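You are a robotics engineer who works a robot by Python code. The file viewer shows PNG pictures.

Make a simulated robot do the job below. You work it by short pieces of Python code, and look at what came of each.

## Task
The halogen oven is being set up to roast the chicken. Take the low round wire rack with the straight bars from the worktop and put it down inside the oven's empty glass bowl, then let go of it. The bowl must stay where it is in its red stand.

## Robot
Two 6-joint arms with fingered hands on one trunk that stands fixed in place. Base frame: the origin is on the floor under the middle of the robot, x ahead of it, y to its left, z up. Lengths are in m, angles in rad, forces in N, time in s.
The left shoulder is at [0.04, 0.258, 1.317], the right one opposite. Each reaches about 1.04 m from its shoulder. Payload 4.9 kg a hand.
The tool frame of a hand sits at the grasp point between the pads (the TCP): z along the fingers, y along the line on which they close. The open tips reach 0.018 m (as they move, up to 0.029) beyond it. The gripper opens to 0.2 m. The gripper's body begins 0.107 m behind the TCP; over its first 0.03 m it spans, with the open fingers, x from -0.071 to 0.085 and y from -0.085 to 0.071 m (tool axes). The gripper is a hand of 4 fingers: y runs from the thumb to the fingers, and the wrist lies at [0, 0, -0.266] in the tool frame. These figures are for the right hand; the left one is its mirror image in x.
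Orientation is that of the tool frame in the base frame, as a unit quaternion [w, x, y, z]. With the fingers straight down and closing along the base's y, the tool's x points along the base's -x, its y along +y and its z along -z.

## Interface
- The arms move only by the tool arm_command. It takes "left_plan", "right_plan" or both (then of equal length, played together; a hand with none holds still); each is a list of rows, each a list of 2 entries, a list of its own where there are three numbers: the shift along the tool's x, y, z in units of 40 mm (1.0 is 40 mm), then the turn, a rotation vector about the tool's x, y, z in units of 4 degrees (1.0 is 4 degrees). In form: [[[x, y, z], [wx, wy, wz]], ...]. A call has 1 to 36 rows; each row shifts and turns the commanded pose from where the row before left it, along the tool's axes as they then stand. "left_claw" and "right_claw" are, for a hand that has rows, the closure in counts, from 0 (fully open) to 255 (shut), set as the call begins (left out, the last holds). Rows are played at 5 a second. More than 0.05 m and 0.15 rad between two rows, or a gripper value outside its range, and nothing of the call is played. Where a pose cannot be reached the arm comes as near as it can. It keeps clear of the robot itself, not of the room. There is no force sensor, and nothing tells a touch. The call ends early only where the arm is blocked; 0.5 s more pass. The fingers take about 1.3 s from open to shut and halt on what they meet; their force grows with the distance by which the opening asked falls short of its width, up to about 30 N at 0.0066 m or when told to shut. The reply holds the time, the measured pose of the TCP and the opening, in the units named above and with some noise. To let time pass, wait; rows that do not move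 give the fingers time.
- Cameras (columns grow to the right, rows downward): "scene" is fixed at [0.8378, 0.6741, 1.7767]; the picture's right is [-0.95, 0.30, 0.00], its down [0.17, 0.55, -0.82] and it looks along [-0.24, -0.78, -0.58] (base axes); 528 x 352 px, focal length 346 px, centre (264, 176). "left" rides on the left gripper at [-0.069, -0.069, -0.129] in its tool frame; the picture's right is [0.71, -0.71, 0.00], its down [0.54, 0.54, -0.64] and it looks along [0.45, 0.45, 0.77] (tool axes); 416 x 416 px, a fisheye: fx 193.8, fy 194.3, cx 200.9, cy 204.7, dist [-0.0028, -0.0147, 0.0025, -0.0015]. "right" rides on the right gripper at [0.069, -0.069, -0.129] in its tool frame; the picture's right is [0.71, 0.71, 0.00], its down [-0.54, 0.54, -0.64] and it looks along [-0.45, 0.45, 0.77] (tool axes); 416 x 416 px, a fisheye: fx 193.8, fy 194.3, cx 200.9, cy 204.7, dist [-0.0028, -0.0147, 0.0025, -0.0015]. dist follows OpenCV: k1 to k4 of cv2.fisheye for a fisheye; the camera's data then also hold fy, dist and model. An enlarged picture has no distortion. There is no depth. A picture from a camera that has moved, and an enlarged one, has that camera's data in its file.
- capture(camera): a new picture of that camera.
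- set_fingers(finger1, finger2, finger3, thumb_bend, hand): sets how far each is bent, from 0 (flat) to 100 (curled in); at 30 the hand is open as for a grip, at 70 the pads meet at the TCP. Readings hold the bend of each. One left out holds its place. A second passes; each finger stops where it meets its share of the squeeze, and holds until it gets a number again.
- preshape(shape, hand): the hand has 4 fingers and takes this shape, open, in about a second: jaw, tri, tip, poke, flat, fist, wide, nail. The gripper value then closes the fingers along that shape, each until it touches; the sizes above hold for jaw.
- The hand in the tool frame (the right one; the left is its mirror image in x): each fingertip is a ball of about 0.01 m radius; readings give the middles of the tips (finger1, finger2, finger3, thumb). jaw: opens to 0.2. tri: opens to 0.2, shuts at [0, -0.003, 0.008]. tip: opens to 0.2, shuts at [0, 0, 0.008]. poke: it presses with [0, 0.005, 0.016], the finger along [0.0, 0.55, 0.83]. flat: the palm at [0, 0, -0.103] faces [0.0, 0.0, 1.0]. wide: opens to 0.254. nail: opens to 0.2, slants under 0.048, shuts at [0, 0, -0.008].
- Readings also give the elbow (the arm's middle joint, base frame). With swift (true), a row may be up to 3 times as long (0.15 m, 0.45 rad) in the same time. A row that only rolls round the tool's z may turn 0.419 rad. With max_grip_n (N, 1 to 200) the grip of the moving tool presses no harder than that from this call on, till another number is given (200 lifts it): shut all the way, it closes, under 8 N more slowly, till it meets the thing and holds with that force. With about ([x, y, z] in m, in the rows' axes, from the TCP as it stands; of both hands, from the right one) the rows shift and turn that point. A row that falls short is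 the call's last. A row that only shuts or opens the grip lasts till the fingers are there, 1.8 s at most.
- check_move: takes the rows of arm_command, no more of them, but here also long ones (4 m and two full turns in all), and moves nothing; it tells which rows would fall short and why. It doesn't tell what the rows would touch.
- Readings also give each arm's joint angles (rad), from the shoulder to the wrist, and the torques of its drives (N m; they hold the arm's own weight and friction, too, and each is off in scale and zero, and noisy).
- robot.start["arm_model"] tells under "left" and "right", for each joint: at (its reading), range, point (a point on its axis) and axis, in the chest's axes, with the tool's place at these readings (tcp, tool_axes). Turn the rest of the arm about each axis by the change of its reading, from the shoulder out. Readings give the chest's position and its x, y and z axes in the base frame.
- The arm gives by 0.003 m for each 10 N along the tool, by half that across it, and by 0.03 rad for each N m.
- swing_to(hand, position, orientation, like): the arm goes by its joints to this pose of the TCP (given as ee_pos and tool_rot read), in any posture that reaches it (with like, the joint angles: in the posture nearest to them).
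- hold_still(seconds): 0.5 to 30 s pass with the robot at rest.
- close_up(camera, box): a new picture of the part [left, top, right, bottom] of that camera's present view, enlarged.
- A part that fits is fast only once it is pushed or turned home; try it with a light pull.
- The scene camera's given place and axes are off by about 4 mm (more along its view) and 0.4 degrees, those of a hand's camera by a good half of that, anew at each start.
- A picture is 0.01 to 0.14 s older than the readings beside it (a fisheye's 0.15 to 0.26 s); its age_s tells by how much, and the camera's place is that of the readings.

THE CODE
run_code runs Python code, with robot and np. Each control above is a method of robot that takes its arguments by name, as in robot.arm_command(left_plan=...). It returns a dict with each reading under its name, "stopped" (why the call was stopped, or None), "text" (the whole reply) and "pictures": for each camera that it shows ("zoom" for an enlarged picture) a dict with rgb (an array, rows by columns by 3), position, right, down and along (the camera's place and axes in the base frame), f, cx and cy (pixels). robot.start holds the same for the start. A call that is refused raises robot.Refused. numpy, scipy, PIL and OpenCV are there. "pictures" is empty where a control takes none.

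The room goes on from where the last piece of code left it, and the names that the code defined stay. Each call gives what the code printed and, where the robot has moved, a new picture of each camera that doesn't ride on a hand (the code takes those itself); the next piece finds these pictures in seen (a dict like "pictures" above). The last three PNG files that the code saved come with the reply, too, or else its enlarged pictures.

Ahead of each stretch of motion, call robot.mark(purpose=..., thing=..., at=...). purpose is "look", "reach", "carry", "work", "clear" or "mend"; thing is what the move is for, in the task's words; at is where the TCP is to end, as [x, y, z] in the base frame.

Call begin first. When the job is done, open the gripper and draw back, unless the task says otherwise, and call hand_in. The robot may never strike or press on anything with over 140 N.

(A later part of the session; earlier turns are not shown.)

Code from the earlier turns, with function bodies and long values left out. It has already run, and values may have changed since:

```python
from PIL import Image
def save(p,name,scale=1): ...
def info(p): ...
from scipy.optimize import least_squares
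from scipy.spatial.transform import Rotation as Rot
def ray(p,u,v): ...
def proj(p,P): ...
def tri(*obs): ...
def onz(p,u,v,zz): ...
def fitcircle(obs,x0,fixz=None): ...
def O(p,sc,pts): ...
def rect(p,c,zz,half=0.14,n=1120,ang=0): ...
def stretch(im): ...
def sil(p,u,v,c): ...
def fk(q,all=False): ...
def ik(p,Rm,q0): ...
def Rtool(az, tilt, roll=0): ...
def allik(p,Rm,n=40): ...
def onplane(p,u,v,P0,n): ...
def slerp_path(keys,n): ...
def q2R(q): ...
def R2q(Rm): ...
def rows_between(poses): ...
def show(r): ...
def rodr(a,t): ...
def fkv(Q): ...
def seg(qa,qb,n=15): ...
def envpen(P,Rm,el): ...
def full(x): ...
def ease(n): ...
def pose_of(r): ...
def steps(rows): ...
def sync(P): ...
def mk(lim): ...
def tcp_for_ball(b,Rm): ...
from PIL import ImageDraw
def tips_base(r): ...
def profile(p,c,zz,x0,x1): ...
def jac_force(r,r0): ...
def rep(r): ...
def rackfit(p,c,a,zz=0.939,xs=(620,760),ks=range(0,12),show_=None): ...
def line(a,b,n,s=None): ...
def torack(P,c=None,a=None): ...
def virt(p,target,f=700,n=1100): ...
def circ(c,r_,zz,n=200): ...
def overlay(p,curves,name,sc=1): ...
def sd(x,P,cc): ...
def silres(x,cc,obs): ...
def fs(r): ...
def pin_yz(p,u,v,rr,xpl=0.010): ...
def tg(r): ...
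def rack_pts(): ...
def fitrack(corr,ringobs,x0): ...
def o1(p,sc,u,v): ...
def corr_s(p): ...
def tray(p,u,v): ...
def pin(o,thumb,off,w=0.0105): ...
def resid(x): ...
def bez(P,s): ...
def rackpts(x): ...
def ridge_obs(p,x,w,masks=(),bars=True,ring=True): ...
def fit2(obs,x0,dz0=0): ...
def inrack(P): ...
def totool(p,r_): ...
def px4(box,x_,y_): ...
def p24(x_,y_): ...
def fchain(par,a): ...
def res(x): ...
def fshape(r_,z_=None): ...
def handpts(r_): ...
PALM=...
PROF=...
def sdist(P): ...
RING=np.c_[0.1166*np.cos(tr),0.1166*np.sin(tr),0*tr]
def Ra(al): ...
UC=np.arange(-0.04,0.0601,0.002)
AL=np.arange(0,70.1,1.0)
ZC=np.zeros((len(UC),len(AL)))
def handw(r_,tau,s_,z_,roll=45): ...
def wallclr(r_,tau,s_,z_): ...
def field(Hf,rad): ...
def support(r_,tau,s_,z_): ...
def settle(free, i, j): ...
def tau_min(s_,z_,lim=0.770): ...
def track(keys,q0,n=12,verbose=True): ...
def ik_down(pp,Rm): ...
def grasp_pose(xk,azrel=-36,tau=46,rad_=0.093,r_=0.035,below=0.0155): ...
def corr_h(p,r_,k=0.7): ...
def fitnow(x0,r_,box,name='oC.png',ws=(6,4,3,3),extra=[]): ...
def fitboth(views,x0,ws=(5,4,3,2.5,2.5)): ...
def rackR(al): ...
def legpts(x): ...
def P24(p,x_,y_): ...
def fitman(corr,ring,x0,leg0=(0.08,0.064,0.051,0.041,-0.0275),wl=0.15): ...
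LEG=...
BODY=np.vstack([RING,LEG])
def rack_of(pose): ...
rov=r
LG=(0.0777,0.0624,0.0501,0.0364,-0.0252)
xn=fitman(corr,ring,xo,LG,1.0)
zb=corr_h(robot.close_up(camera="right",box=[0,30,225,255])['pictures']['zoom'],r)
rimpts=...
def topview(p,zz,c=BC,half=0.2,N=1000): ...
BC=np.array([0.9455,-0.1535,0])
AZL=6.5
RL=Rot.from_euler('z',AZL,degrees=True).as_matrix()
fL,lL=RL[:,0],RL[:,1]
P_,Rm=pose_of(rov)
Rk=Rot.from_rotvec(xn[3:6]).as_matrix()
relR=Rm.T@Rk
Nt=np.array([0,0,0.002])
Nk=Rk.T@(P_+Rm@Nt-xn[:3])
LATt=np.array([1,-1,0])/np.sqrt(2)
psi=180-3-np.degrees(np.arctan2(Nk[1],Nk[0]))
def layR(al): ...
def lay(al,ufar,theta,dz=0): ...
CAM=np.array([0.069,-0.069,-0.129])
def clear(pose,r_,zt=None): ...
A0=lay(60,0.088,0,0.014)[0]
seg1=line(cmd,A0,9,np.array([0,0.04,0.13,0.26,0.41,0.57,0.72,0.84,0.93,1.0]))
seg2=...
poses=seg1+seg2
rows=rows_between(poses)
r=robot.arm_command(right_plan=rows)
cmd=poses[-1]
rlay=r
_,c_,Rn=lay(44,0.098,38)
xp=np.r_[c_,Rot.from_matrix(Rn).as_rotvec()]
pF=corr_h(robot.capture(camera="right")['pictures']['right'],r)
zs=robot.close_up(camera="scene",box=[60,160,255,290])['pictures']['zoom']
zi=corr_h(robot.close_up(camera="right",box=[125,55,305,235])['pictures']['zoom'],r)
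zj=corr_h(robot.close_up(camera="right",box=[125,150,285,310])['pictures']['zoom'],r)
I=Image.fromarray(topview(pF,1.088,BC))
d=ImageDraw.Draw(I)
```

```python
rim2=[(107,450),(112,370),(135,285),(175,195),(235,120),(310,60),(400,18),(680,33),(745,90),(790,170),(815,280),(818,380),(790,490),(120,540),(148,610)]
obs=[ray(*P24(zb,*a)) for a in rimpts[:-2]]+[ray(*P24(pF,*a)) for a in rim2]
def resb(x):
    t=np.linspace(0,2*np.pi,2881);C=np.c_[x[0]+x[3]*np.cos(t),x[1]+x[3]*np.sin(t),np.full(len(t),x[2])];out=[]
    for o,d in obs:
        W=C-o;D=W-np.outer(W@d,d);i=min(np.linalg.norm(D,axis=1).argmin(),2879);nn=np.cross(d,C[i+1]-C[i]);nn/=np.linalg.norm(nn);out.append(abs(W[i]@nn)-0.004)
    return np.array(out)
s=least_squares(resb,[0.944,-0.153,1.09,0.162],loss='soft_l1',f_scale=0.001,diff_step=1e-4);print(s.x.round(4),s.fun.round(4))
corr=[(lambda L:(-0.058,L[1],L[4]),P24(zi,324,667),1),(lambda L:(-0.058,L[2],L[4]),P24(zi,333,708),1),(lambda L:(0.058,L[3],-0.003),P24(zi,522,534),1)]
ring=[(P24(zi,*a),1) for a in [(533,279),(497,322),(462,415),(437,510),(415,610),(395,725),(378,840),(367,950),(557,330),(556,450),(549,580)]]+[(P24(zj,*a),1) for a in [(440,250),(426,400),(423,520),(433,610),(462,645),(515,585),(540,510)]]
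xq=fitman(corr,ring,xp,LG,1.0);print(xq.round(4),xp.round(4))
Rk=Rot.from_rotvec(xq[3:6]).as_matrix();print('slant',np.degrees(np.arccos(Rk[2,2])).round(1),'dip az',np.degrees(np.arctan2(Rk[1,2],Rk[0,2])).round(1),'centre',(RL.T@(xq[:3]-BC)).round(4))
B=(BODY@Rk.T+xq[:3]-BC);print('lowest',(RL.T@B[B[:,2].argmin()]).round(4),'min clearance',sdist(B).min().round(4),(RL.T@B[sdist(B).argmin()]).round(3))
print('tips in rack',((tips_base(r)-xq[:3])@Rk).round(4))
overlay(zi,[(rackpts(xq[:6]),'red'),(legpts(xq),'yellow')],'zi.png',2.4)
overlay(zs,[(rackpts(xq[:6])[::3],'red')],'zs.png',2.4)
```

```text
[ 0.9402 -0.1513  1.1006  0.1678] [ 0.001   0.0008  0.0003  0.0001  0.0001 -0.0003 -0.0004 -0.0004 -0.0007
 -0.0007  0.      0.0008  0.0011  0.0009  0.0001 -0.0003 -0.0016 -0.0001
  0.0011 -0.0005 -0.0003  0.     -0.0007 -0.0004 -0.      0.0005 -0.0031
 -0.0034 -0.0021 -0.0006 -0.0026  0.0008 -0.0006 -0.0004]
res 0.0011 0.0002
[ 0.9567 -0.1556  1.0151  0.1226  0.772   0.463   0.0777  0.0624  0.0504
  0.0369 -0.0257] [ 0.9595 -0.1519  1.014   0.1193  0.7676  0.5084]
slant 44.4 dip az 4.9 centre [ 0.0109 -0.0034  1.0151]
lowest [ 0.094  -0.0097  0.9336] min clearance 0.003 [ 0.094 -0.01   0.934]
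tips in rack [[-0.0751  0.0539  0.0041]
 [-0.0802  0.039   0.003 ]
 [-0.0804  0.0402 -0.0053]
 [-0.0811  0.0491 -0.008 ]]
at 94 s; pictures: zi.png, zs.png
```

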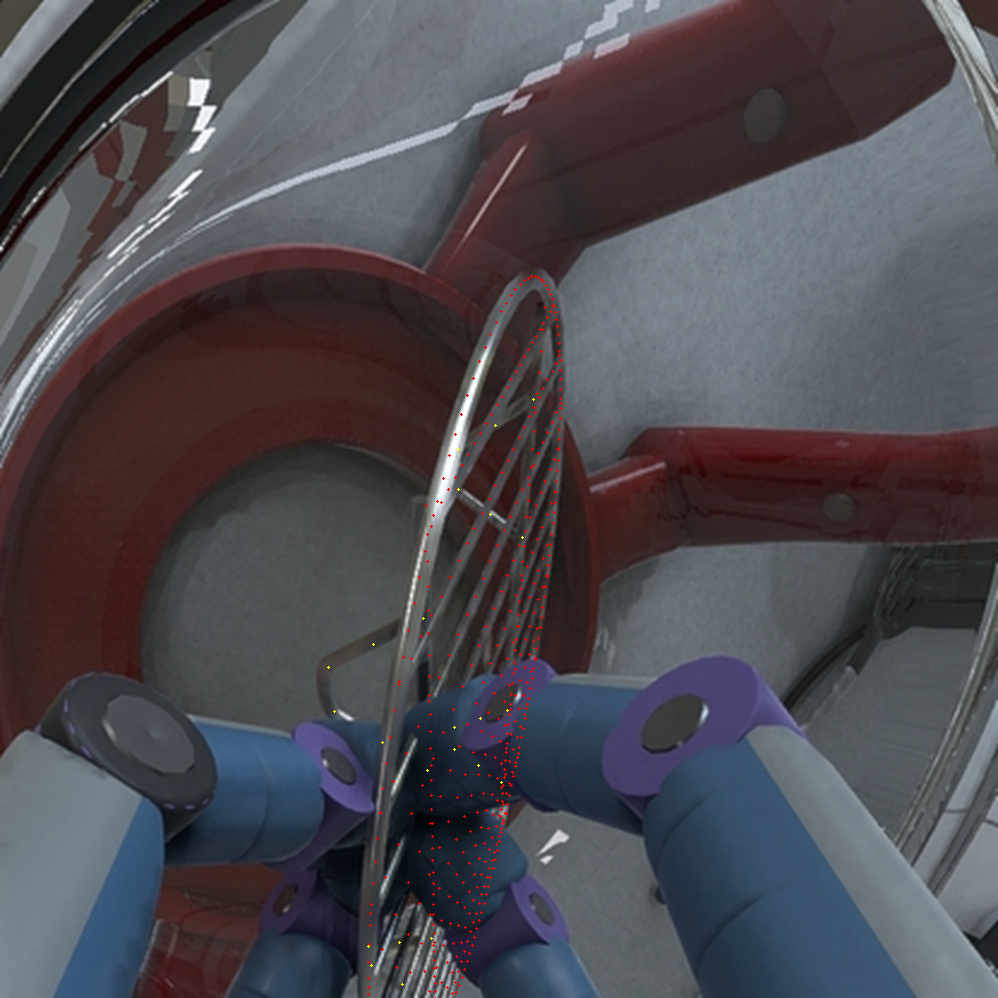

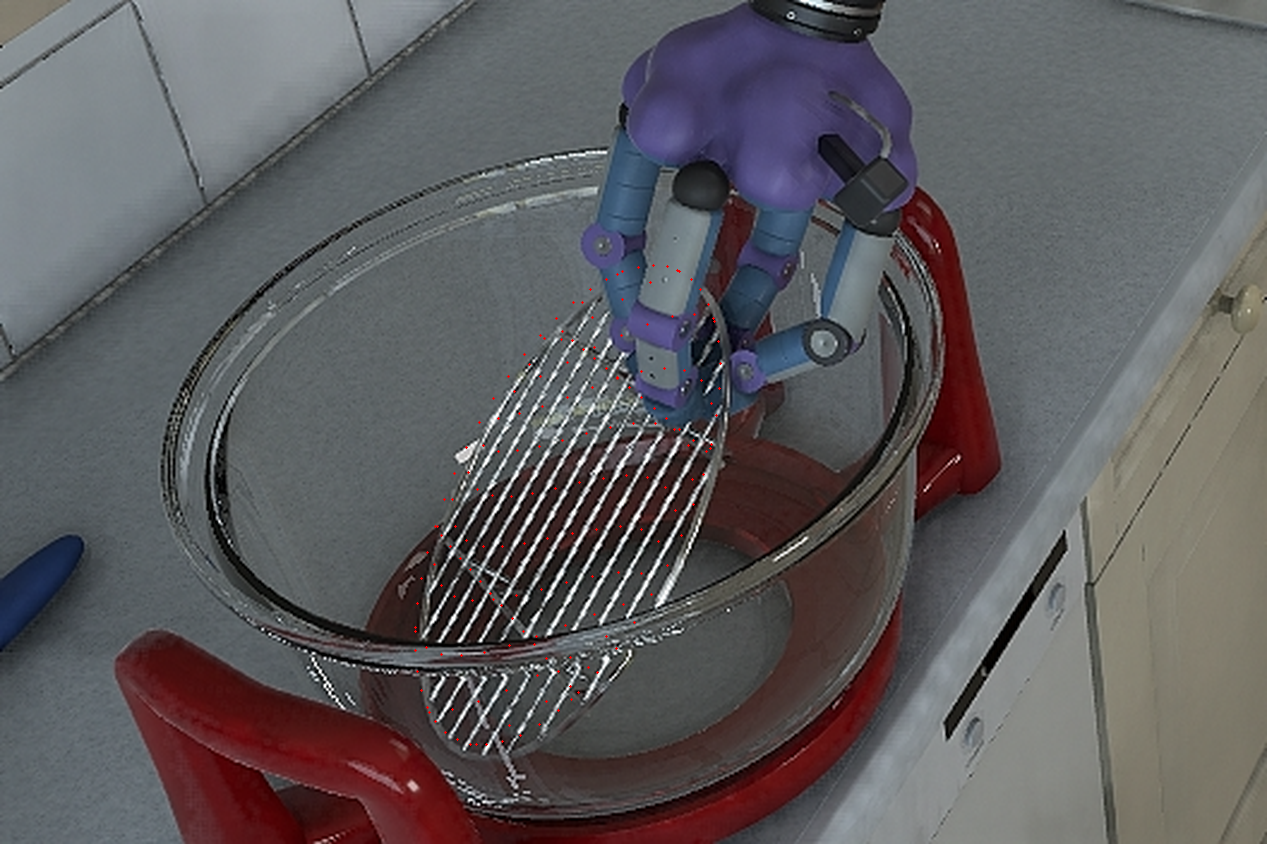

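```python
BC=np.array([0.943,-0.152,0]);DSH=0.909
PROF=np.array([(0,0.929),(0.085,0.929),(0.10,0.9315),(0.110,0.936),(0.119,0.943),(0.1255,0.95),(0.131,0.96),(0.1344,0.97),(0.136,0.98),(0.137,0.99),(0.1376,1.0),(0.1415,1.04),(0.147,1.088),(0.152,1.097),(0.17,1.097),(0.3,1.097)]);PROF[:,0]*=0.985
FEET=np.array([[a*0.058,b*y_,-0.0255] for a in(1,-1) for b in (1,-1) for y_ in (0.05,0.0624)])@Rot.from_euler('z',psi,degrees=True).as_matrix().T
for j,al in enumerate(AL):
    B=np.vstack([RING,FEET])@Ra(al).T
    for i,uc in enumerate(UC):
        ZC[i,j]=(np.interp(np.hypot(B[:,0]+uc,B[:,1])+0.001,PROF[:,0],PROF[:,1])+0.0015-B[:,2]).max()
LEGD=np.vstack([np.linspace(LEG[6*k+i],LEG[6*k+i+1],4) for k in range(4) for i in range(5)])@Rot.from_euler('z',psi,degrees=True).as_matrix().T
def handw(r_,tau,s_,z_,roll=-45):
    Rm=Rtool(0,tau,45);p=np.array([-s_,0,z_]);H,rad=handpts(r_)
    return H@Rm.T+p,rad,PALM@Rm.T+p,p-0.266*Rm[:,2]
def state(r_,tau,s_,z_,prev):
    free,dt,ht,rho=support(r_,tau,s_,z_);i,j=settle(free,*prev)
    out=[]
    for uc in (0.0,0.008,0.016,0.024):
        k=np.argmin(abs(UC-uc));js=[jj for jj in range(1,len(AL)) if free[k,jj] and not free[k,jj-1]]
        if js:
            H,rad,_,_=handw(r_,tau,s_,z_);Lw=LEGD@Ra(AL[js[0]]).T+[UC[k],0,ZC[k,js[0]]]
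            dl=(np.linalg.norm(H[[1,2]].reshape(-1,3)[:,None]-Lw[None],axis=2).min(1)-np.tile(rad,2)).min()
            out.append((int(AL[js[0]]),round(float(0.1166-rho[k,js[0]])*1000),round(float(dl)*1000)))
        else: out.append(None)
    print((r_,tau,s_,z_),'wall/palm/reach',np.round(wallclr(r_,tau,s_,z_),3),'free slide: uc',UC[i].round(3),'al',AL[j],'zc',ZC[i,j].round(3),'| (al,insert,leg)',out)
    return i,j
prev=(np.argmin(abs(UC-0.013)),44)
for st in [(0.025,30,0.051,1.0756),(0.041,30,0.049,1.072),(0.041,27,0.044,1.062),(0.041,25,0.038,1.05),(0.041,25,0.03,1.042),(0.055,25,0.03,1.042),(0.07,25,0.03,1.042),(0.07,26,0.026,1.032),(0.07,28,0.018,1.02),(0.08,28,0.018,1.02),(0.09,28,0.018,1.02),(0.09,29,0.015,1.01),(0.1,29,0.015,1.01),(0.11,29,0.015,1.01),(0.11,30,0.012,1.0),(0.118,29,0.015,1.01)]:
    prev=state(*st,prev)
```

```text
(0.025, 30, 0.051, 1.0756) wall/palm/reach [0.012 0.038 0.725] free slide: uc 0.016 al 40.0 zc 1.012 | (al,insert,leg) [(46, 39, -5), (43, 31, 3), (40, 24, 9), (35, 19, 14)]
(0.041, 30, 0.049, 1.072) wall/palm/reach [0.003 0.034 0.727] free slide: uc 0.008 al 38.0 zc 1.006 | (al,insert,leg) [(41, 31, -3), (38, 23, 2), (35, 17, 6), (3, 19, 4)]
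(0.041, 27, 0.044, 1.062) wall/palm/reach [0.007 0.03  0.744] free slide: uc 0.008 al 36.0 zc 1.004 | (al,insert,leg) [(39, 37, -6), (36, 29, -2), (32, 23, 2), (2, 23, 1)]
(0.041, 25, 0.038, 1.05) wall/palm/reach [0.012 0.024 0.759] free slide: uc 0.01 al 33.0 zc 1.001 | (al,insert,leg) [(37, 45, -9), (34, 38, -7), (30, 31, -3), (1, 27, 0)]
(0.041, 25, 0.03, 1.042) wall/palm/reach [0.018 0.019 0.767] free slide: uc 0.006 al 35.0 zc 1.002 | (al,insert,leg) [(38, 56, -4), (35, 49, -7), (30, 42, -9), (1, 35, 3)]
(0.055, 25, 0.03, 1.042) wall/palm/reach [0.01  0.019 0.767] free slide: uc 0.004 al 33.0 zc 0.998 | (al,insert,leg) [(35, 44, 0), (32, 37, -4), (27, 30, -7), None]
(0.07, 25, 0.03, 1.042) wall/palm/reach [0.003 0.019 0.767] free slide: uc 0.01 al 26.0 zc 0.994 | (al,insert,leg) [(32, 31, 4), (28, 23, 1), (22, 16, 0), None]
(0.07, 26, 0.026, 1.032) wall/palm/reach [0.004 0.014 0.768] free slide: uc 0.01 al 25.0 zc 0.993 | (al,insert,leg) [(31, 37, 9), (27, 30, 5), (20, 22, 2), None]
(0.07, 28, 0.018, 1.02) wall/palm/reach [0.009 0.011 0.769] free slide: uc 0.004 al 28.0 zc 0.992 | (al,insert,leg) [(33, 50, 15), (26, 40, 12), (20, 33, 9), None]
(0.08, 28, 0.018, 1.02) wall/palm/reach [0.005 0.011 0.769] free slide: uc 0.004 al 26.0 zc 0.99 | (al,insert,leg) [(29, 39, 15), (24, 31, 15), (17, 23, 13), None]
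(0.09, 28, 0.018, 1.02) wall/palm/reach [0.003 0.011 0.769] free slide: uc 0.008 al 21.0 zc 0.987 | (al,insert,leg) [(27, 29, 17), (21, 21, 18), (13, 13, 16), None]
(0.09, 29, 0.015, 1.01) wall/palm/reach [0.004 0.007 0.769] free slide: uc 0.008 al 20.0 zc 0.986 | (al,insert,leg) [(32, 39, 19), (20, 25, 17), (12, 17, 19), None]
(0.1, 29, 0.015, 1.01) wall/palm/reach [0.003 0.007 0.769] free slide: uc 0.012 al 14.0 zc 0.984 | (al,insert,leg) [(30, 29, 20), (19, 16, 20), (7, 5, 21), None]
(0.11, 29, 0.015, 1.01) wall/palm/reach [0.005 0.007 0.769] free slide: uc 0.012 al 12.0 zc 0.982 | (al,insert,leg) [(33, 25, 19), (19, 8, 21), (3, -5, 23), None]
(0.11, 30, 0.012, 1.0) wall/palm/reach [0.003 0.003 0.769] free slide: uc 0.014 al 11.0 zc 0.985 | (al,insert,leg) [(37, 33, 17), (27, 21, 20), (7, 0, 22), None]
(0.118, 29, 0.015, 1.01) wall/palm/reach [-0.002  0.007  0.769] free slide: uc 0.008 al 0.0 zc 0.958 | (al,insert,leg) [(20, 4, 22), (8, -8, 27), None, None]
at 94 s; pictures: none, as the robot has not moved
```

```python
def hp(tau,s_,z_,lat=0): return (BC-fL*s_+lL*lat+[0,0,z_],Rtool(AZL,tau,-45))
def claw(r_): return int(round(255*(1-(r_-0.01)/0.1)))
T1=hp(25.5,0.035,1.056,0.002);poses=line(cmd,T1,5)
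for pose in poses: print(clear(pose,0.036))
print(clear(T1,0.066))
rows=rows_between(poses);print(steps(rows),claw(0.036),robot.check_move(right_plan=rows)['text'])
robot.mark(purpose="carry",thing="low round wire rack",at=T1[0].round(3).tolist())
r=robot.arm_command(right_plan=rows,right_claw=claw(0.036));cmd=T1;show(r);rs1=r
print('pose error',(pose_of(r)[0]-cmd[0]).round(4))
def look(x0):
    pG=corr_h(robot.capture(camera="right")['pictures']['right'],r);save(pG,'pF.png',2.4)
    z=corr_h(robot.close_up(camera="right",box=[100,60,320,280])['pictures']['zoom'],r)
    zs=robot.close_up(camera="scene",box=[60,160,255,290])['pictures']['zoom'];save(zs,'zs.png',2.4)
    return pG,z,zs
pG,zk,zs=look(xq);save(zk,'zk.png',2.4)
```

```text
([0.0852, 0.0858, 0.0049, 0.0043], np.float64(0.039), np.float64(0.082), np.float64(0.735))
([0.086, 0.086, 0.0065, 0.0052], np.float64(0.037), np.float64(0.078), np.float64(0.738))
([0.0869, 0.0865, 0.0096, 0.008], np.float64(0.035), np.float64(0.072), np.float64(0.743))
([0.087, 0.0871, 0.0128, 0.0116], np.float64(0.033), np.float64(0.065), np.float64(0.75))
([0.0855, 0.0877, 0.016, 0.0148], np.float64(0.031), np.float64(0.059), np.float64(0.756))
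([0.0844, 0.0881, 0.0182, 0.0166], np.float64(0.029), np.float64(0.055), np.float64(0.76))
([0.0721, 0.076, 0.0023, 0.0004], np.float64(0.029), np.float64(0.055), np.float64(0.76))
(np.float64(0.007), np.float64(0.05)) 189 every row is in reach
right fingertips at the last pose, as now bent (base frame): [[0.914, -0.141, 1.055], [0.914, -0.157, 1.057], [0.907, -0.156, 1.051], [0.903, -0.148, 1.051]]
stopped None
clock 95.6
right_ee_pos [0.9023, -0.1491, 1.0664]
right_tool_rot [0.061, 0.877, 0.431, 0.204]
right_finger_gap 0.0509
right_bend [72.0, 74.0, 71.0, 60.0]
right_fingertips [[0.0153, 0.0003, -0.0024], [0.0002, 0.0089, -0.0046], [-0.0146, -0.0006, 0.0], [-0.0006, -0.026, 0.0028]]
right_joint angles [1.272, -0.122, 0.0, 0.548, 0.496, -1.674, 1.272]
right_joint torques [27.52, 6.47, -0.01, 8.32, -2.47, 2.47, 0.25]
pose error [-0.0057  0.0049  0.0104]
at 96 s; pictures: scene, pF.png, zs.png, zk.png
```

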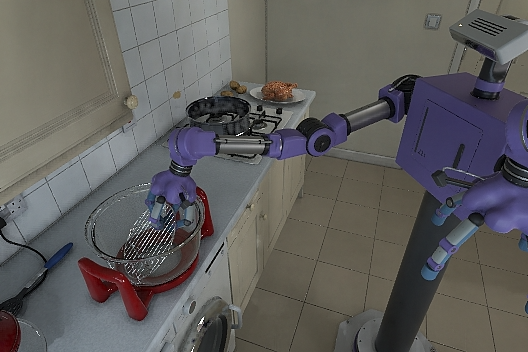

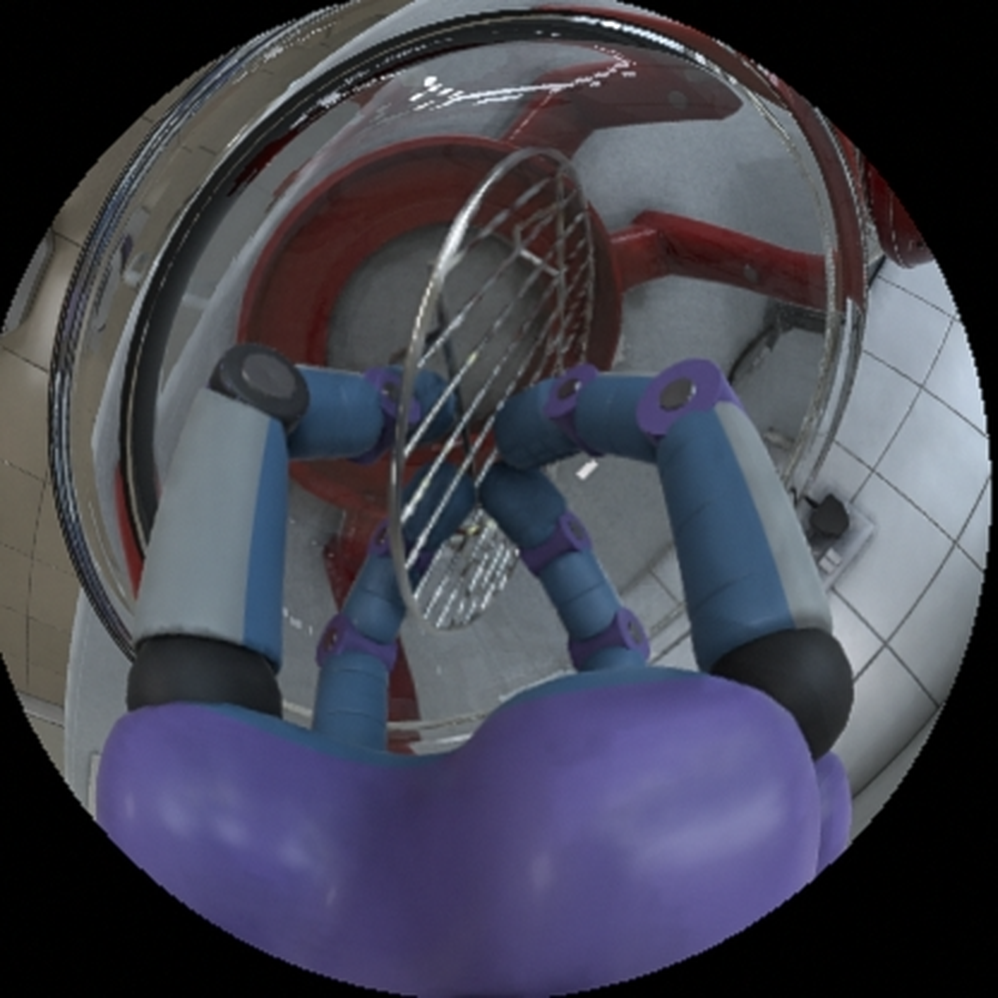

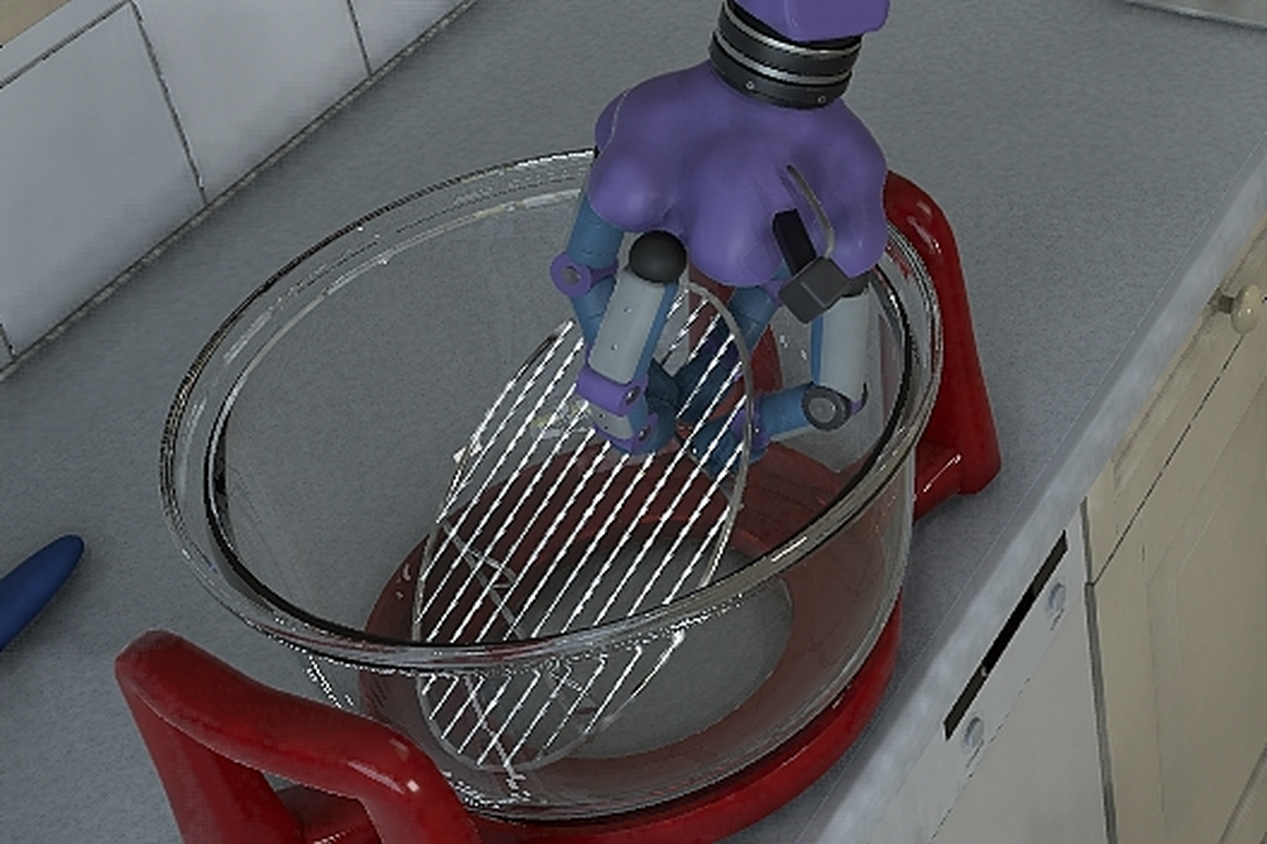

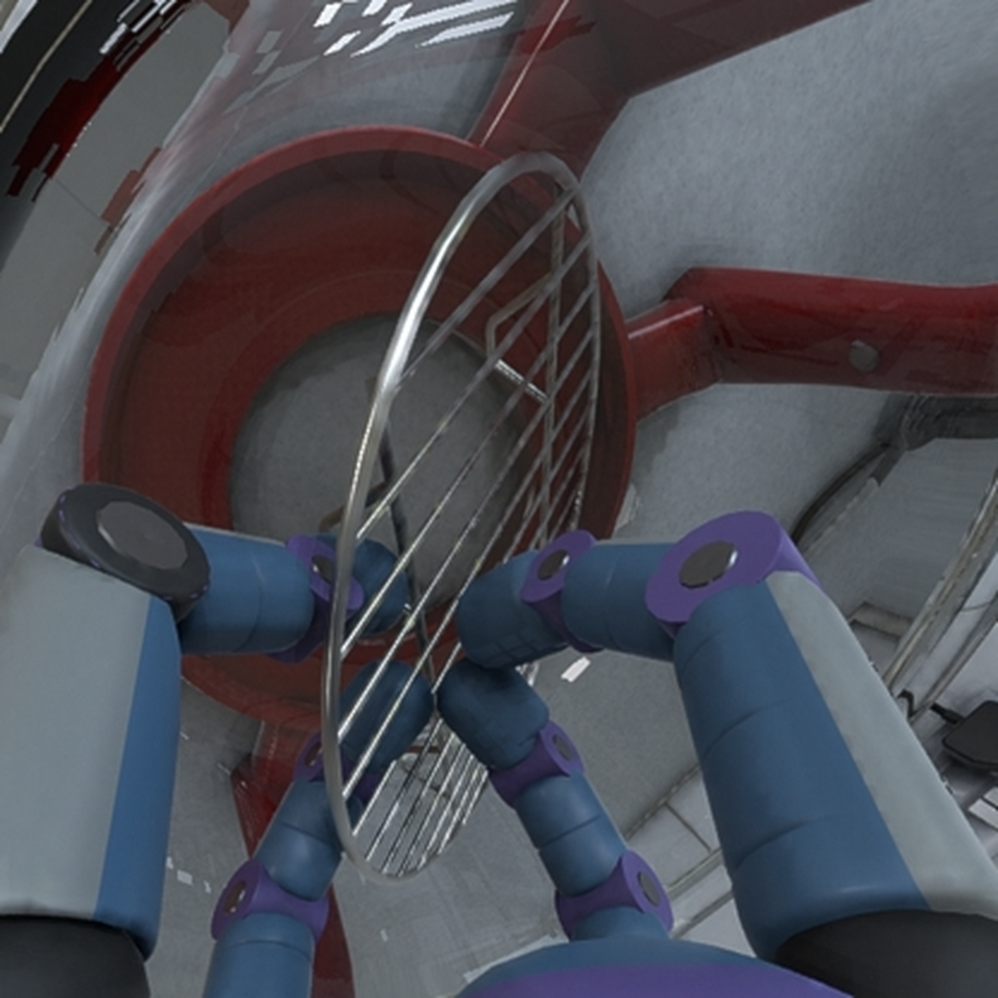

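```python
print('force',jac_force(r,rlay).round(1))
corr=[(lambda L:(0.058,L[1],L[4]),P24(zk,492,325),1),(lambda L:(0.058,L[2],L[4]),P24(zk,492,357),1),(lambda L:(0.058,L[3],-0.003),P24(zk,547,398),1),(lambda L:(0.058,0.101,-0.003),P24(zk,560,185),.5),(lambda L:(-0.058,0.101,-0.003),P24(zk,378,385),.5)]
ring=[(P24(zk,*a),1) for a in [(535,162),(490,185),(440,260),(400,350),(368,460),(345,560),(330,680),(335,790),(355,860),(395,877),(440,850),(592,260),(595,380),(585,480)]]
def report(x,r_):
    Rk=Rot.from_rotvec(x[3:6]).as_matrix();print('slant',np.degrees(np.arccos(Rk[2,2])).round(1),'dip az',np.degrees(np.arctan2(Rk[1,2],Rk[0,2])).round(1),'centre',(RL.T@(x[:3]-BC)).round(4))
    B=(BODY@Rk.T+x[:3]-BC);print('lowest',(RL.T@B[B[:,2].argmin()]).round(4),'min clearance',sdist(B).min().round(4),(RL.T@B[sdist(B).argmin()]).round(3))
    T=(tips_base(r_)-x[:3])@Rk;print('tips in rack',np.c_[T,np.hypot(T[:,0],T[:,1])].round(4));return Rk
x1=fitman(corr,ring,xq,LG,1.0);Rk=report(x1,r)
P_,Rm=pose_of(r);print('actual',(RL.T@(P_-BC)).round(4),'tau',np.degrees(np.arccos(-Rm[2,2])).round(1),'rot err',np.degrees(Rot.from_matrix(Rm@cmd[1].T).as_rotvec()).round(1))
overlay(zk,[(rackpts(x1[:6]),'red'),(legpts(x1),'yellow'),(tips_base(r),'lime')],'zk.png',2.4)
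def bowlshift():
    a=robot.close_up(camera="scene",box=[75,180,225,305])['pictures']['zoom'];return a
s_now=robot.capture(camera="scene")['pictures']['scene']['rgb'];s_ref=robot.start['pictures']['scene']['rgb']
W=Image.new('RGB',(1200,1000))
for i,im in enumerate((s_ref,s_now)): W.paste(Image.fromarray(im).crop((75,205,225,267)).resize((1200,496),Image.LANCZOS),(0,500*i))
W.save('cmp.png')
```

```text
force [-19.1   3.    9.6]
res 0.0013 0.0002
slant 40.6 dip az 5.3 centre [ 0.0112 -0.0015  1.0098]
lowest [ 0.0996 -0.0065  0.934 ] min clearance 0.0017 [ 0.1   -0.007  0.934]
tips in rack [[-0.0642  0.0412  0.0203  0.0763]
 [-0.0726  0.0262  0.0172  0.0772]
 [-0.0766  0.0232 -0.0002  0.0801]
 [-0.0697  0.0501 -0.0091  0.0859]]
actual [-0.0401  0.0075  1.0664] tau 24.6 rot err [0.8 1.  1. ]
at 96 s; pictures: zk.png, cmp.png
```

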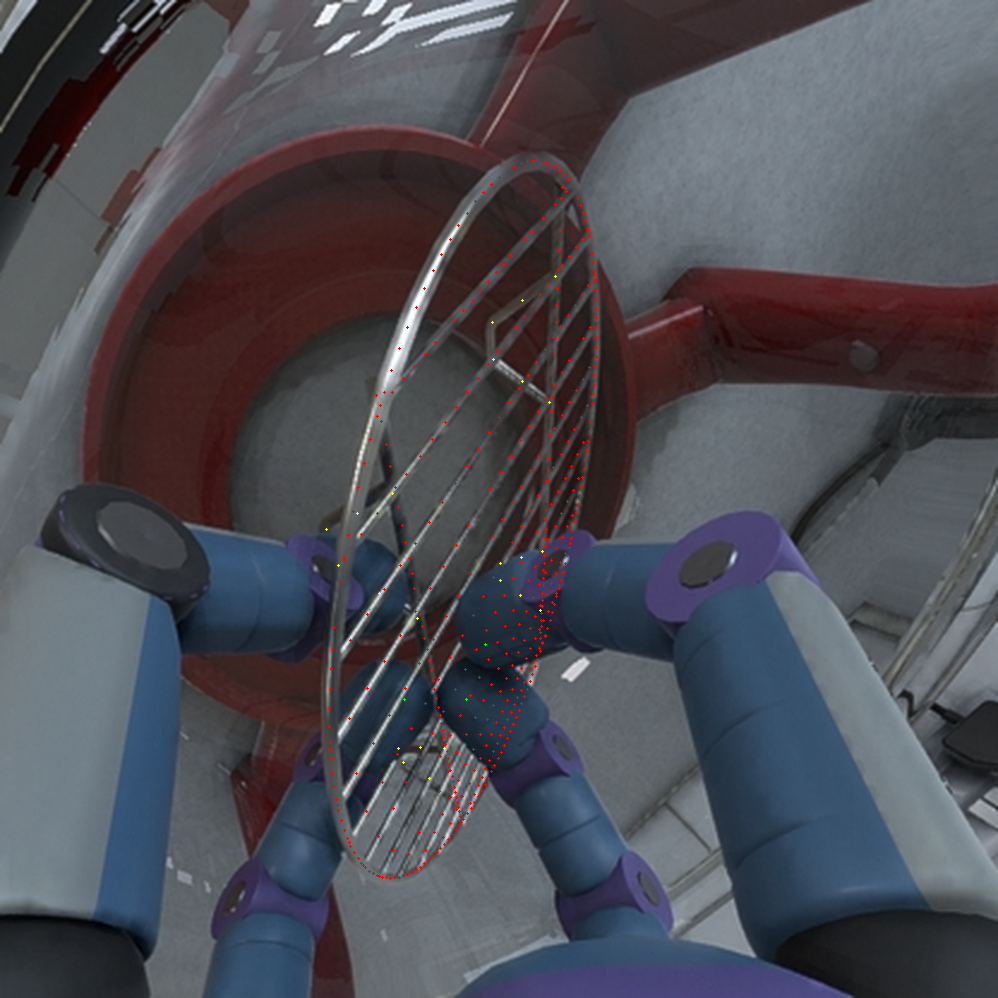

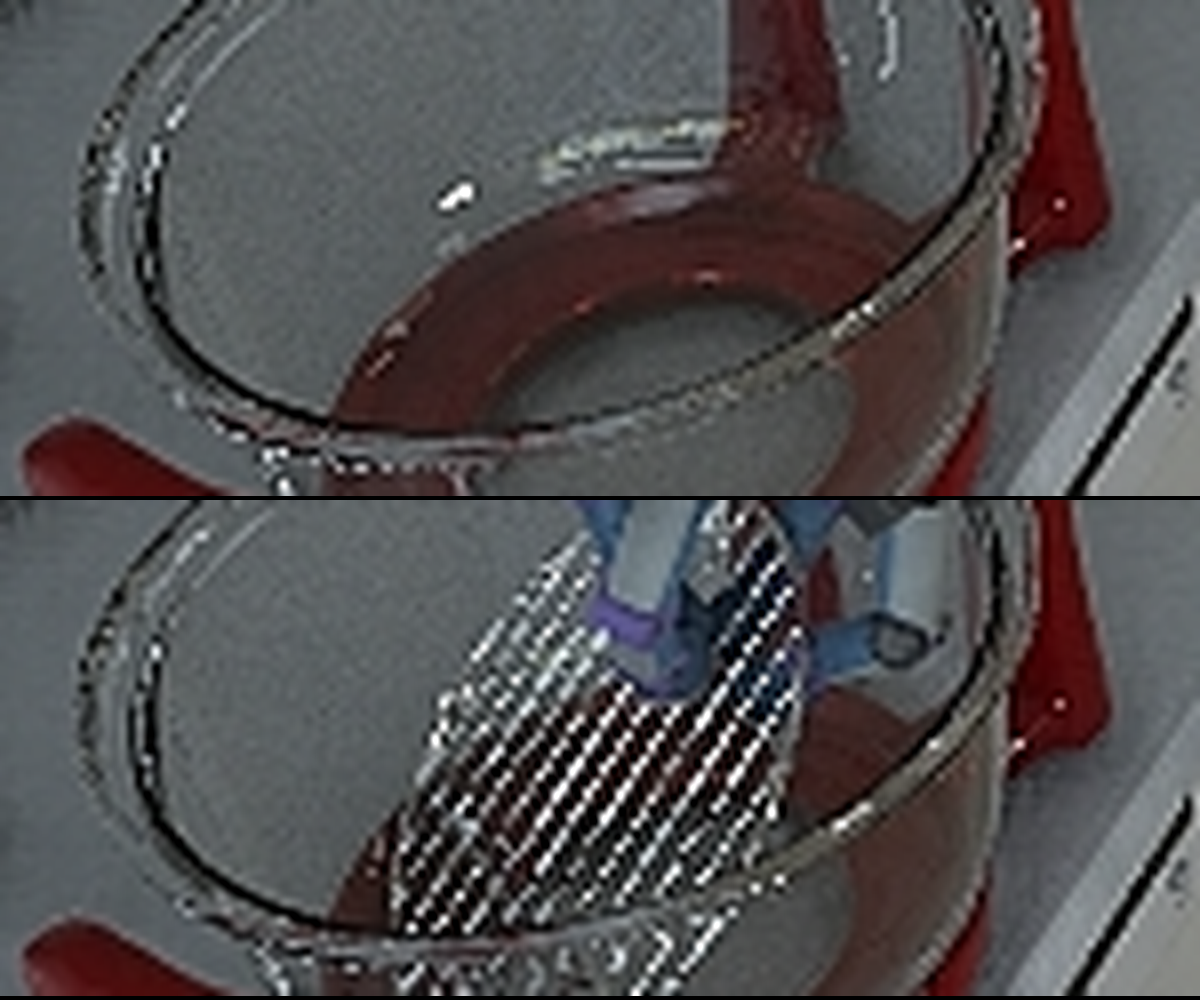

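```python
Rk=Rot.from_rotvec(x1[3:6]).as_matrix()
M=Ra(40.6).T@RL.T@Rk;psi1=np.degrees(np.arctan2(M[1,0],M[0,0]));print('psi',psi1)
Rps=Rot.from_euler('z',psi1,degrees=True).as_matrix()
LEG0=np.vstack([np.linspace(LEG[6*k+i],LEG[6*k+i+1],4) for k in range(4) for i in range(5)]+[np.c_[np.full(40,a*0.058),np.linspace(-0.101,0.101,40),np.full(40,-0.003)] for a in (1,-1)])
LEGD=LEG0@Rps.T;BD=BODY@Rps.T
def rackstate(al,ufar):
    uc=ufar-0.1166*np.cos(np.radians(al));B=BD@Ra(al).T
    return np.array([uc,0,(np.interp(np.hypot(B[:,0]+uc,B[:,1])+0.001,PROF[:,0],PROF[:,1])+0.0015-B[:,2]).max()])
ALS=np.arange(50,-0.1,-0.5);RS={}
def rest(r_,tau,s_,z_,ufar,lat=0):
    if ufar not in RS: RS[ufar]=(np.array([rackstate(a,ufar) for a in ALS]),np.array([Ra(a) for a in ALS]))
    C,RM=RS[ufar];H,rad,_,_=handw(r_,tau,s_,z_);Hb=H[[1,2]].reshape(-1,3)+[0,lat,0];rd=np.tile(rad,2)-0.002
    Q=np.einsum('aij,api->apj',RM,Hb[None]-C[:,None]);rho=np.hypot(Q[...,0],Q[...,1])
    d=(np.where(rho<0.1166,np.abs(Q[...,2]),np.hypot(rho-0.1166,Q[...,2]))-rd-0.0015).min(1)
    k=np.nonzero(d<0)[0]
    if len(k)==0: return 0,None,None
    k=max(k[0]-1,0);dl=(np.linalg.norm(Q[k][:,None]-LEGD[None],axis=2).min(1)-rd-0.003).min()
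    return ALS[k],round(float(0.1166-rho[k,[26,53]].max())*1000),round(float(dl)*1000)
def row(r_,tau,s_,z_): print((r_,tau,s_,z_),np.round(wallclr(r_,tau,s_,z_),3),[rest(r_,tau,s_,z_,u) for u in (0.10,0.106,0.114)])
row(0.022,24.6,0.040,1.0664)
for r_ in (0.036,0.05,0.06,0.07,0.08,0.09,0.1,0.11):
    for z_ in (1.075,1.065,1.055,1.045,1.035,1.025):
        for s_ in np.arange(0.07,0,-0.002):
            t=tau_min(s_,z_,0.769)
            if wallclr(r_,t,s_,z_)[0]>0.002: row(r_,float(t),round(float(s_),3),z_);break
```

```text
psi 17.551199285865366
(0.022, 24.6, 0.04, 1.0664) [0.024 0.04  0.758] [(np.float64(41.5), 40, -3), (np.float64(40.0), 37, 0), (np.float64(37.0), 34, 3)]
(0.036, 16.5, 0.066, 1.075) [0.003 0.06  0.768] [(np.float64(36.5), 4, 28), (np.float64(35.5), 1, 31), (np.float64(33.0), -3, 35)]
(0.036, 18.0, 0.058, 1.065) [0.003 0.048 0.769] [(np.float64(36.0), 17, 16), (np.float64(34.5), 13, 19), (np.float64(32.0), 9, 23)]
(0.036, 18.5, 0.056, 1.055) [0.003 0.037 0.769] [(np.float64(34.0), 24, 9), (np.float64(32.5), 20, 13), (np.float64(30.0), 16, 17)]
(0.036, 19.0, 0.054, 1.045) [0.003 0.027 0.769] [(np.float64(32.5), 30, 2), (np.float64(31.0), 26, 6), (np.float64(28.0), 22, 11)]
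(0.036, 19.5, 0.054, 1.035) [0.002 0.016 0.767] [(np.float64(31.0), 35, -4), (np.float64(29.0), 31, 1), (np.float64(26.0), 26, 6)]
(0.036, 20.0, 0.052, 1.025) [0.002 0.008 0.767] [(np.float64(29.5), 41, -9), (np.float64(27.5), 37, -5), (np.float64(25.0), 32, 0)]
(0.05, 19.0, 0.054, 1.075) [0.003 0.056 0.768] [(np.float64(36.5), 6, 19), (np.float64(35.0), 3, 23), (np.float64(32.5), -1, 26)]
(0.05, 21.0, 0.046, 1.065) [0.003 0.044 0.768] [(np.float64(35.5), 19, 8), (np.float64(34.0), 15, 11), (np.float64(31.5), 12, 14)]
(0.05, 21.5, 0.044, 1.055) [0.004 0.034 0.768] [(np.float64(33.5), 26, 3), (np.float64(32.0), 22, 6), (np.float64(29.5), 18, 9)]
(0.05, 21.5, 0.044, 1.045) [0.002 0.025 0.768] [(np.float64(32.0), 30, 0), (np.float64(30.0), 26, 2), (np.float64(27.0), 22, 6)]
(0.05, 22.0, 0.042, 1.035) [0.003 0.014 0.768] [(np.float64(30.5), 36, -5), (np.float64(29.0), 32, -4), (np.float64(26.0), 28, 0)]
(0.05, 22.5, 0.04, 1.025) [0.003 0.005 0.769] [(np.float64(29.5), 42, -9), (np.float64(27.5), 38, -8), (np.float64(24.5), 33, -6)]
(0.06, 21.0, 0.046, 1.075) [0.003 0.054 0.768] [(np.float64(36.0), 7, 13), (np.float64(34.5), 4, 17), (np.float64(32.0), 0, 21)]
(0.06, 22.5, 0.04, 1.065) [0.002 0.043 0.767] [(np.float64(34.5), 18, 3), (np.float64(33.0), 14, 6), (np.float64(30.5), 10, 10)]
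(0.06, 23.0, 0.038, 1.055) [0.003 0.033 0.767] [(np.float64(33.0), 24, -3), (np.float64(31.0), 21, 0), (np.float64(29.0), 17, 4)]
(0.06, 23.5, 0.036, 1.045) [0.003 0.022 0.767] [(np.float64(32.0), 30, -8), (np.float64(30.0), 27, -6), (np.float64(27.0), 22, -2)]
(0.06, 24.0, 0.034, 1.035) [0.003 0.013 0.768] [(np.float64(30.5), 36, -10), (np.float64(28.5), 32, -9), (np.float64(25.5), 28, -7)]
(0.06, 24.0, 0.034, 1.025) [0.002 0.007 0.768] [(np.float64(29.0), 40, -8), (np.float64(27.0), 36, -11), (np.float64(24.0), 31, -10)]
(0.07, 22.5, 0.04, 1.075) [0.002 0.052 0.767] [(np.float64(35.5), 6, 10), (np.float64(33.5), 3, 13), (np.float64(31.0), -1, 17)]
(0.07, 23.5, 0.034, 1.065) [0.002 0.042 0.769] [(np.float64(34.0), 16, -1), (np.float64(32.5), 13, 3), (np.float64(30.0), 9, 7)]
(0.07, 24.5, 0.032, 1.055) [0.003 0.031 0.767] [(np.float64(32.5), 23, -8), (np.float64(30.5), 19, -4), (np.float64(28.0), 15, 0)]
(0.07, 25.0, 0.03, 1.045) [0.003 0.022 0.767] [(np.float64(31.5), 29, -8), (np.float64(29.5), 25, -9), (np.float64(26.5), 20, -5)]
(0.07, 25.5, 0.028, 1.035) [0.003 0.014 0.768] [(np.float64(30.0), 34, -5), (np.float64(28.5), 30, -6), (np.float64(25.0), 26, -9)]
(0.07, 25.5, 0.028, 1.025) [0.002 0.01  0.768] [(np.float64(28.5), 37, -2), (np.float64(26.5), 33, -4), (np.float64(23.5), 29, -6)]
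(0.08, 23.5, 0.034, 1.075) [0.003 0.052 0.769] [(np.float64(34.5), 4, 8), (np.float64(33.0), 1, 11), (np.float64(30.5), -3, 14)]
(0.08, 25.0, 0.028, 1.065) [0.003 0.041 0.769] [(np.float64(33.5), 14, -2), (np.float64(32.0), 11, 1), (np.float64(29.5), 7, 5)]
(0.08, 25.0, 0.028, 1.055) [0.002 0.031 0.769] [(np.float64(31.5), 18, -4), (np.float64(30.0), 15, -2), (np.float64(27.5), 11, 2)]
(0.08, 26.0, 0.026, 1.045) [0.002 0.022 0.767] [(np.float64(30.5), 24, -2), (np.float64(28.5), 21, -3), (np.float64(25.5), 16, -2)]
(0.08, 26.5, 0.024, 1.035) [0.003 0.016 0.768] [(np.float64(29.5), 30, 2), (np.float64(27.5), 26, 0), (np.float64(24.0), 21, -2)]
(0.08, 27.0, 0.022, 1.025) [0.003 0.012 0.768] [(np.float64(28.5), 35, 5), (np.float64(26.5), 31, 4), (np.float64(23.0), 26, 1)]
(0.09, 24.5, 0.03, 1.075) [0.003 0.051 0.769] [(np.float64(33.5), 1, 6), (np.float64(31.5), -2, 8), (np.float64(29.0), -6, 12)]
(0.09, 25.5, 0.026, 1.065) [0.002 0.04  0.769] [(np.float64(32.5), 9, 2), (np.float64(30.5), 5, 3), (np.float64(28.0), 2, 6)]
(0.09, 26.0, 0.024, 1.055) [0.003 0.031 0.769] [(np.float64(31.0), 14, 2), (np.float64(29.0), 11, 2), (np.float64(26.5), 7, 4)]
(0.09, 27.0, 0.022, 1.045) [0.003 0.022 0.767] [(np.float64(30.0), 20, 3), (np.float64(27.5), 16, 2), (np.float64(24.5), 12, 2)]
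(0.09, 27.5, 0.02, 1.035) [0.003 0.017 0.768] [(np.float64(29.0), 25, 4), (np.float64(27.0), 21, 5), (np.float64(23.5), 17, 4)]
(0.09, 27.5, 0.02, 1.025) [0.002 0.013 0.768] [(np.float64(28.0), 28, 5), (np.float64(25.5), 24, 5), (np.float64(22.0), 19, 6)]
(0.1, 25.0, 0.028, 1.075) [0.003 0.05  0.769] [(np.float64(31.5), -5, 4), (np.float64(29.5), -8, 7), (0, None, None)]
(0.1, 26.0, 0.024, 1.065) [0.003 0.04  0.769] [(np.float64(31.0), 3, 2), (np.float64(29.0), 0, 2), (np.float64(26.0), -4, 5)]
(0.1, 26.5, 0.022, 1.055) [0.003 0.031 0.769] [(np.float64(29.5), 8, 0), (np.float64(27.5), 5, 1), (np.float64(24.5), 1, 2)]
(0.1, 27.0, 0.022, 1.045) [0.002 0.022 0.767] [(np.float64(28.0), 12, 1), (np.float64(26.0), 8, 2), (np.float64(22.5), 4, 2)]
(0.1, 27.5, 0.02, 1.035) [0.002 0.017 0.768] [(np.float64(28.0), 17, 4), (np.float64(25.0), 13, 3), (np.float64(21.5), 8, 2)]
(0.1, 28.0, 0.018, 1.025) [0.003 0.014 0.768] [(np.float64(27.5), 22, 5), (np.float64(24.5), 17, 4), (np.float64(20.5), 12, 4)]
(0.11, 25.5, 0.026, 1.075) [0.003 0.05  0.768] [(0, None, None), (0, None, None), (0, None, None)]
(0.11, 26.0, 0.024, 1.065) [0.004 0.04  0.769] [(np.float64(28.5), -5, 0), (np.float64(25.5), -9, 1), (0, None, None)]
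(0.11, 26.0, 0.024, 1.055) [0.002 0.031 0.769] [(np.float64(27.0), -2, 0), (np.float64(24.5), -5, 0), (np.float64(20.5), -10, 2)]
(0.11, 27.0, 0.022, 1.045) [0.003 0.022 0.767] [(np.float64(26.5), 4, 0), (np.float64(24.0), 0, 0), (np.float64(20.0), -5, 0)]
(0.11, 27.0, 0.022, 1.035) [0.002 0.017 0.768] [(np.float64(26.0), 7, 3), (np.float64(22.5), 3, 1), (np.float64(18.5), -3, 1)]
(0.11, 27.5, 0.02, 1.025) [0.003 0.013 0.768] [(np.float64(26.5), 12, 5), (np.float64(23.5), 7, 4), (np.float64(18.0), 1, 2)]
at 96 s; pictures: none, as the robot has not moved
```

```python
T2=hp(22,0.051,1.070,0.003);row(0.044,22,0.051,1.070);print(clear(T2,0.044))
rows=rows_between(line(cmd,T2,3))+[[[0,0,0],[0,0,0]]];print(steps(rows))
robot.mark(purpose="mend",thing="low round wire rack",at=T2[0].round(3).tolist())
r=robot.arm_command(right_plan=rows,right_claw=claw(0.043));cmd=T2;show(r);rs2=r
print('pose error',(pose_of(r)[0]-cmd[0]).round(4))
pG,zk,zs=look(x1);overlay(zk,[(tips_base(r),'lime')],'zk.png',2.4)
```

```text
(0.044, 22, 0.051, 1.07) [0.003 0.046 0.758] [(np.float64(36.5), 17, 13), (np.float64(35.0), 13, 16), (np.float64(32.5), 9, 19)]
([0.0825, 0.088, 0.004, 0.0017], np.float64(0.046), np.float64(0.071), np.float64(0.759))
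(np.float64(0.0091), np.float64(0.026))
stopped None
clock 97.0
right_ee_pos [0.892, -0.1543, 1.0695]
right_tool_rot [0.063, 0.884, 0.427, 0.181]
right_finger_gap 0.0643
right_bend [61.0, 62.0, 60.0, 57.0]
right_fingertips [[0.0345, -0.0002, 0.0049], [-0.0003, 0.0313, 0.0052], [-0.0367, -0.0001, 0.0069], [-0.0001, -0.0399, 0.0074]]
right_joint angles [1.278, -0.127, 0.0, 0.56, 0.506, -1.754, 1.325]
right_joint torques [35.43, -0.73, -0.02, 11.74, -0.04, 0.56, 0.21]
pose error [ 0.      0.0005 -0.0005]
at 97 s; pictures: scene, pF.png, zs.png, zk.png
```

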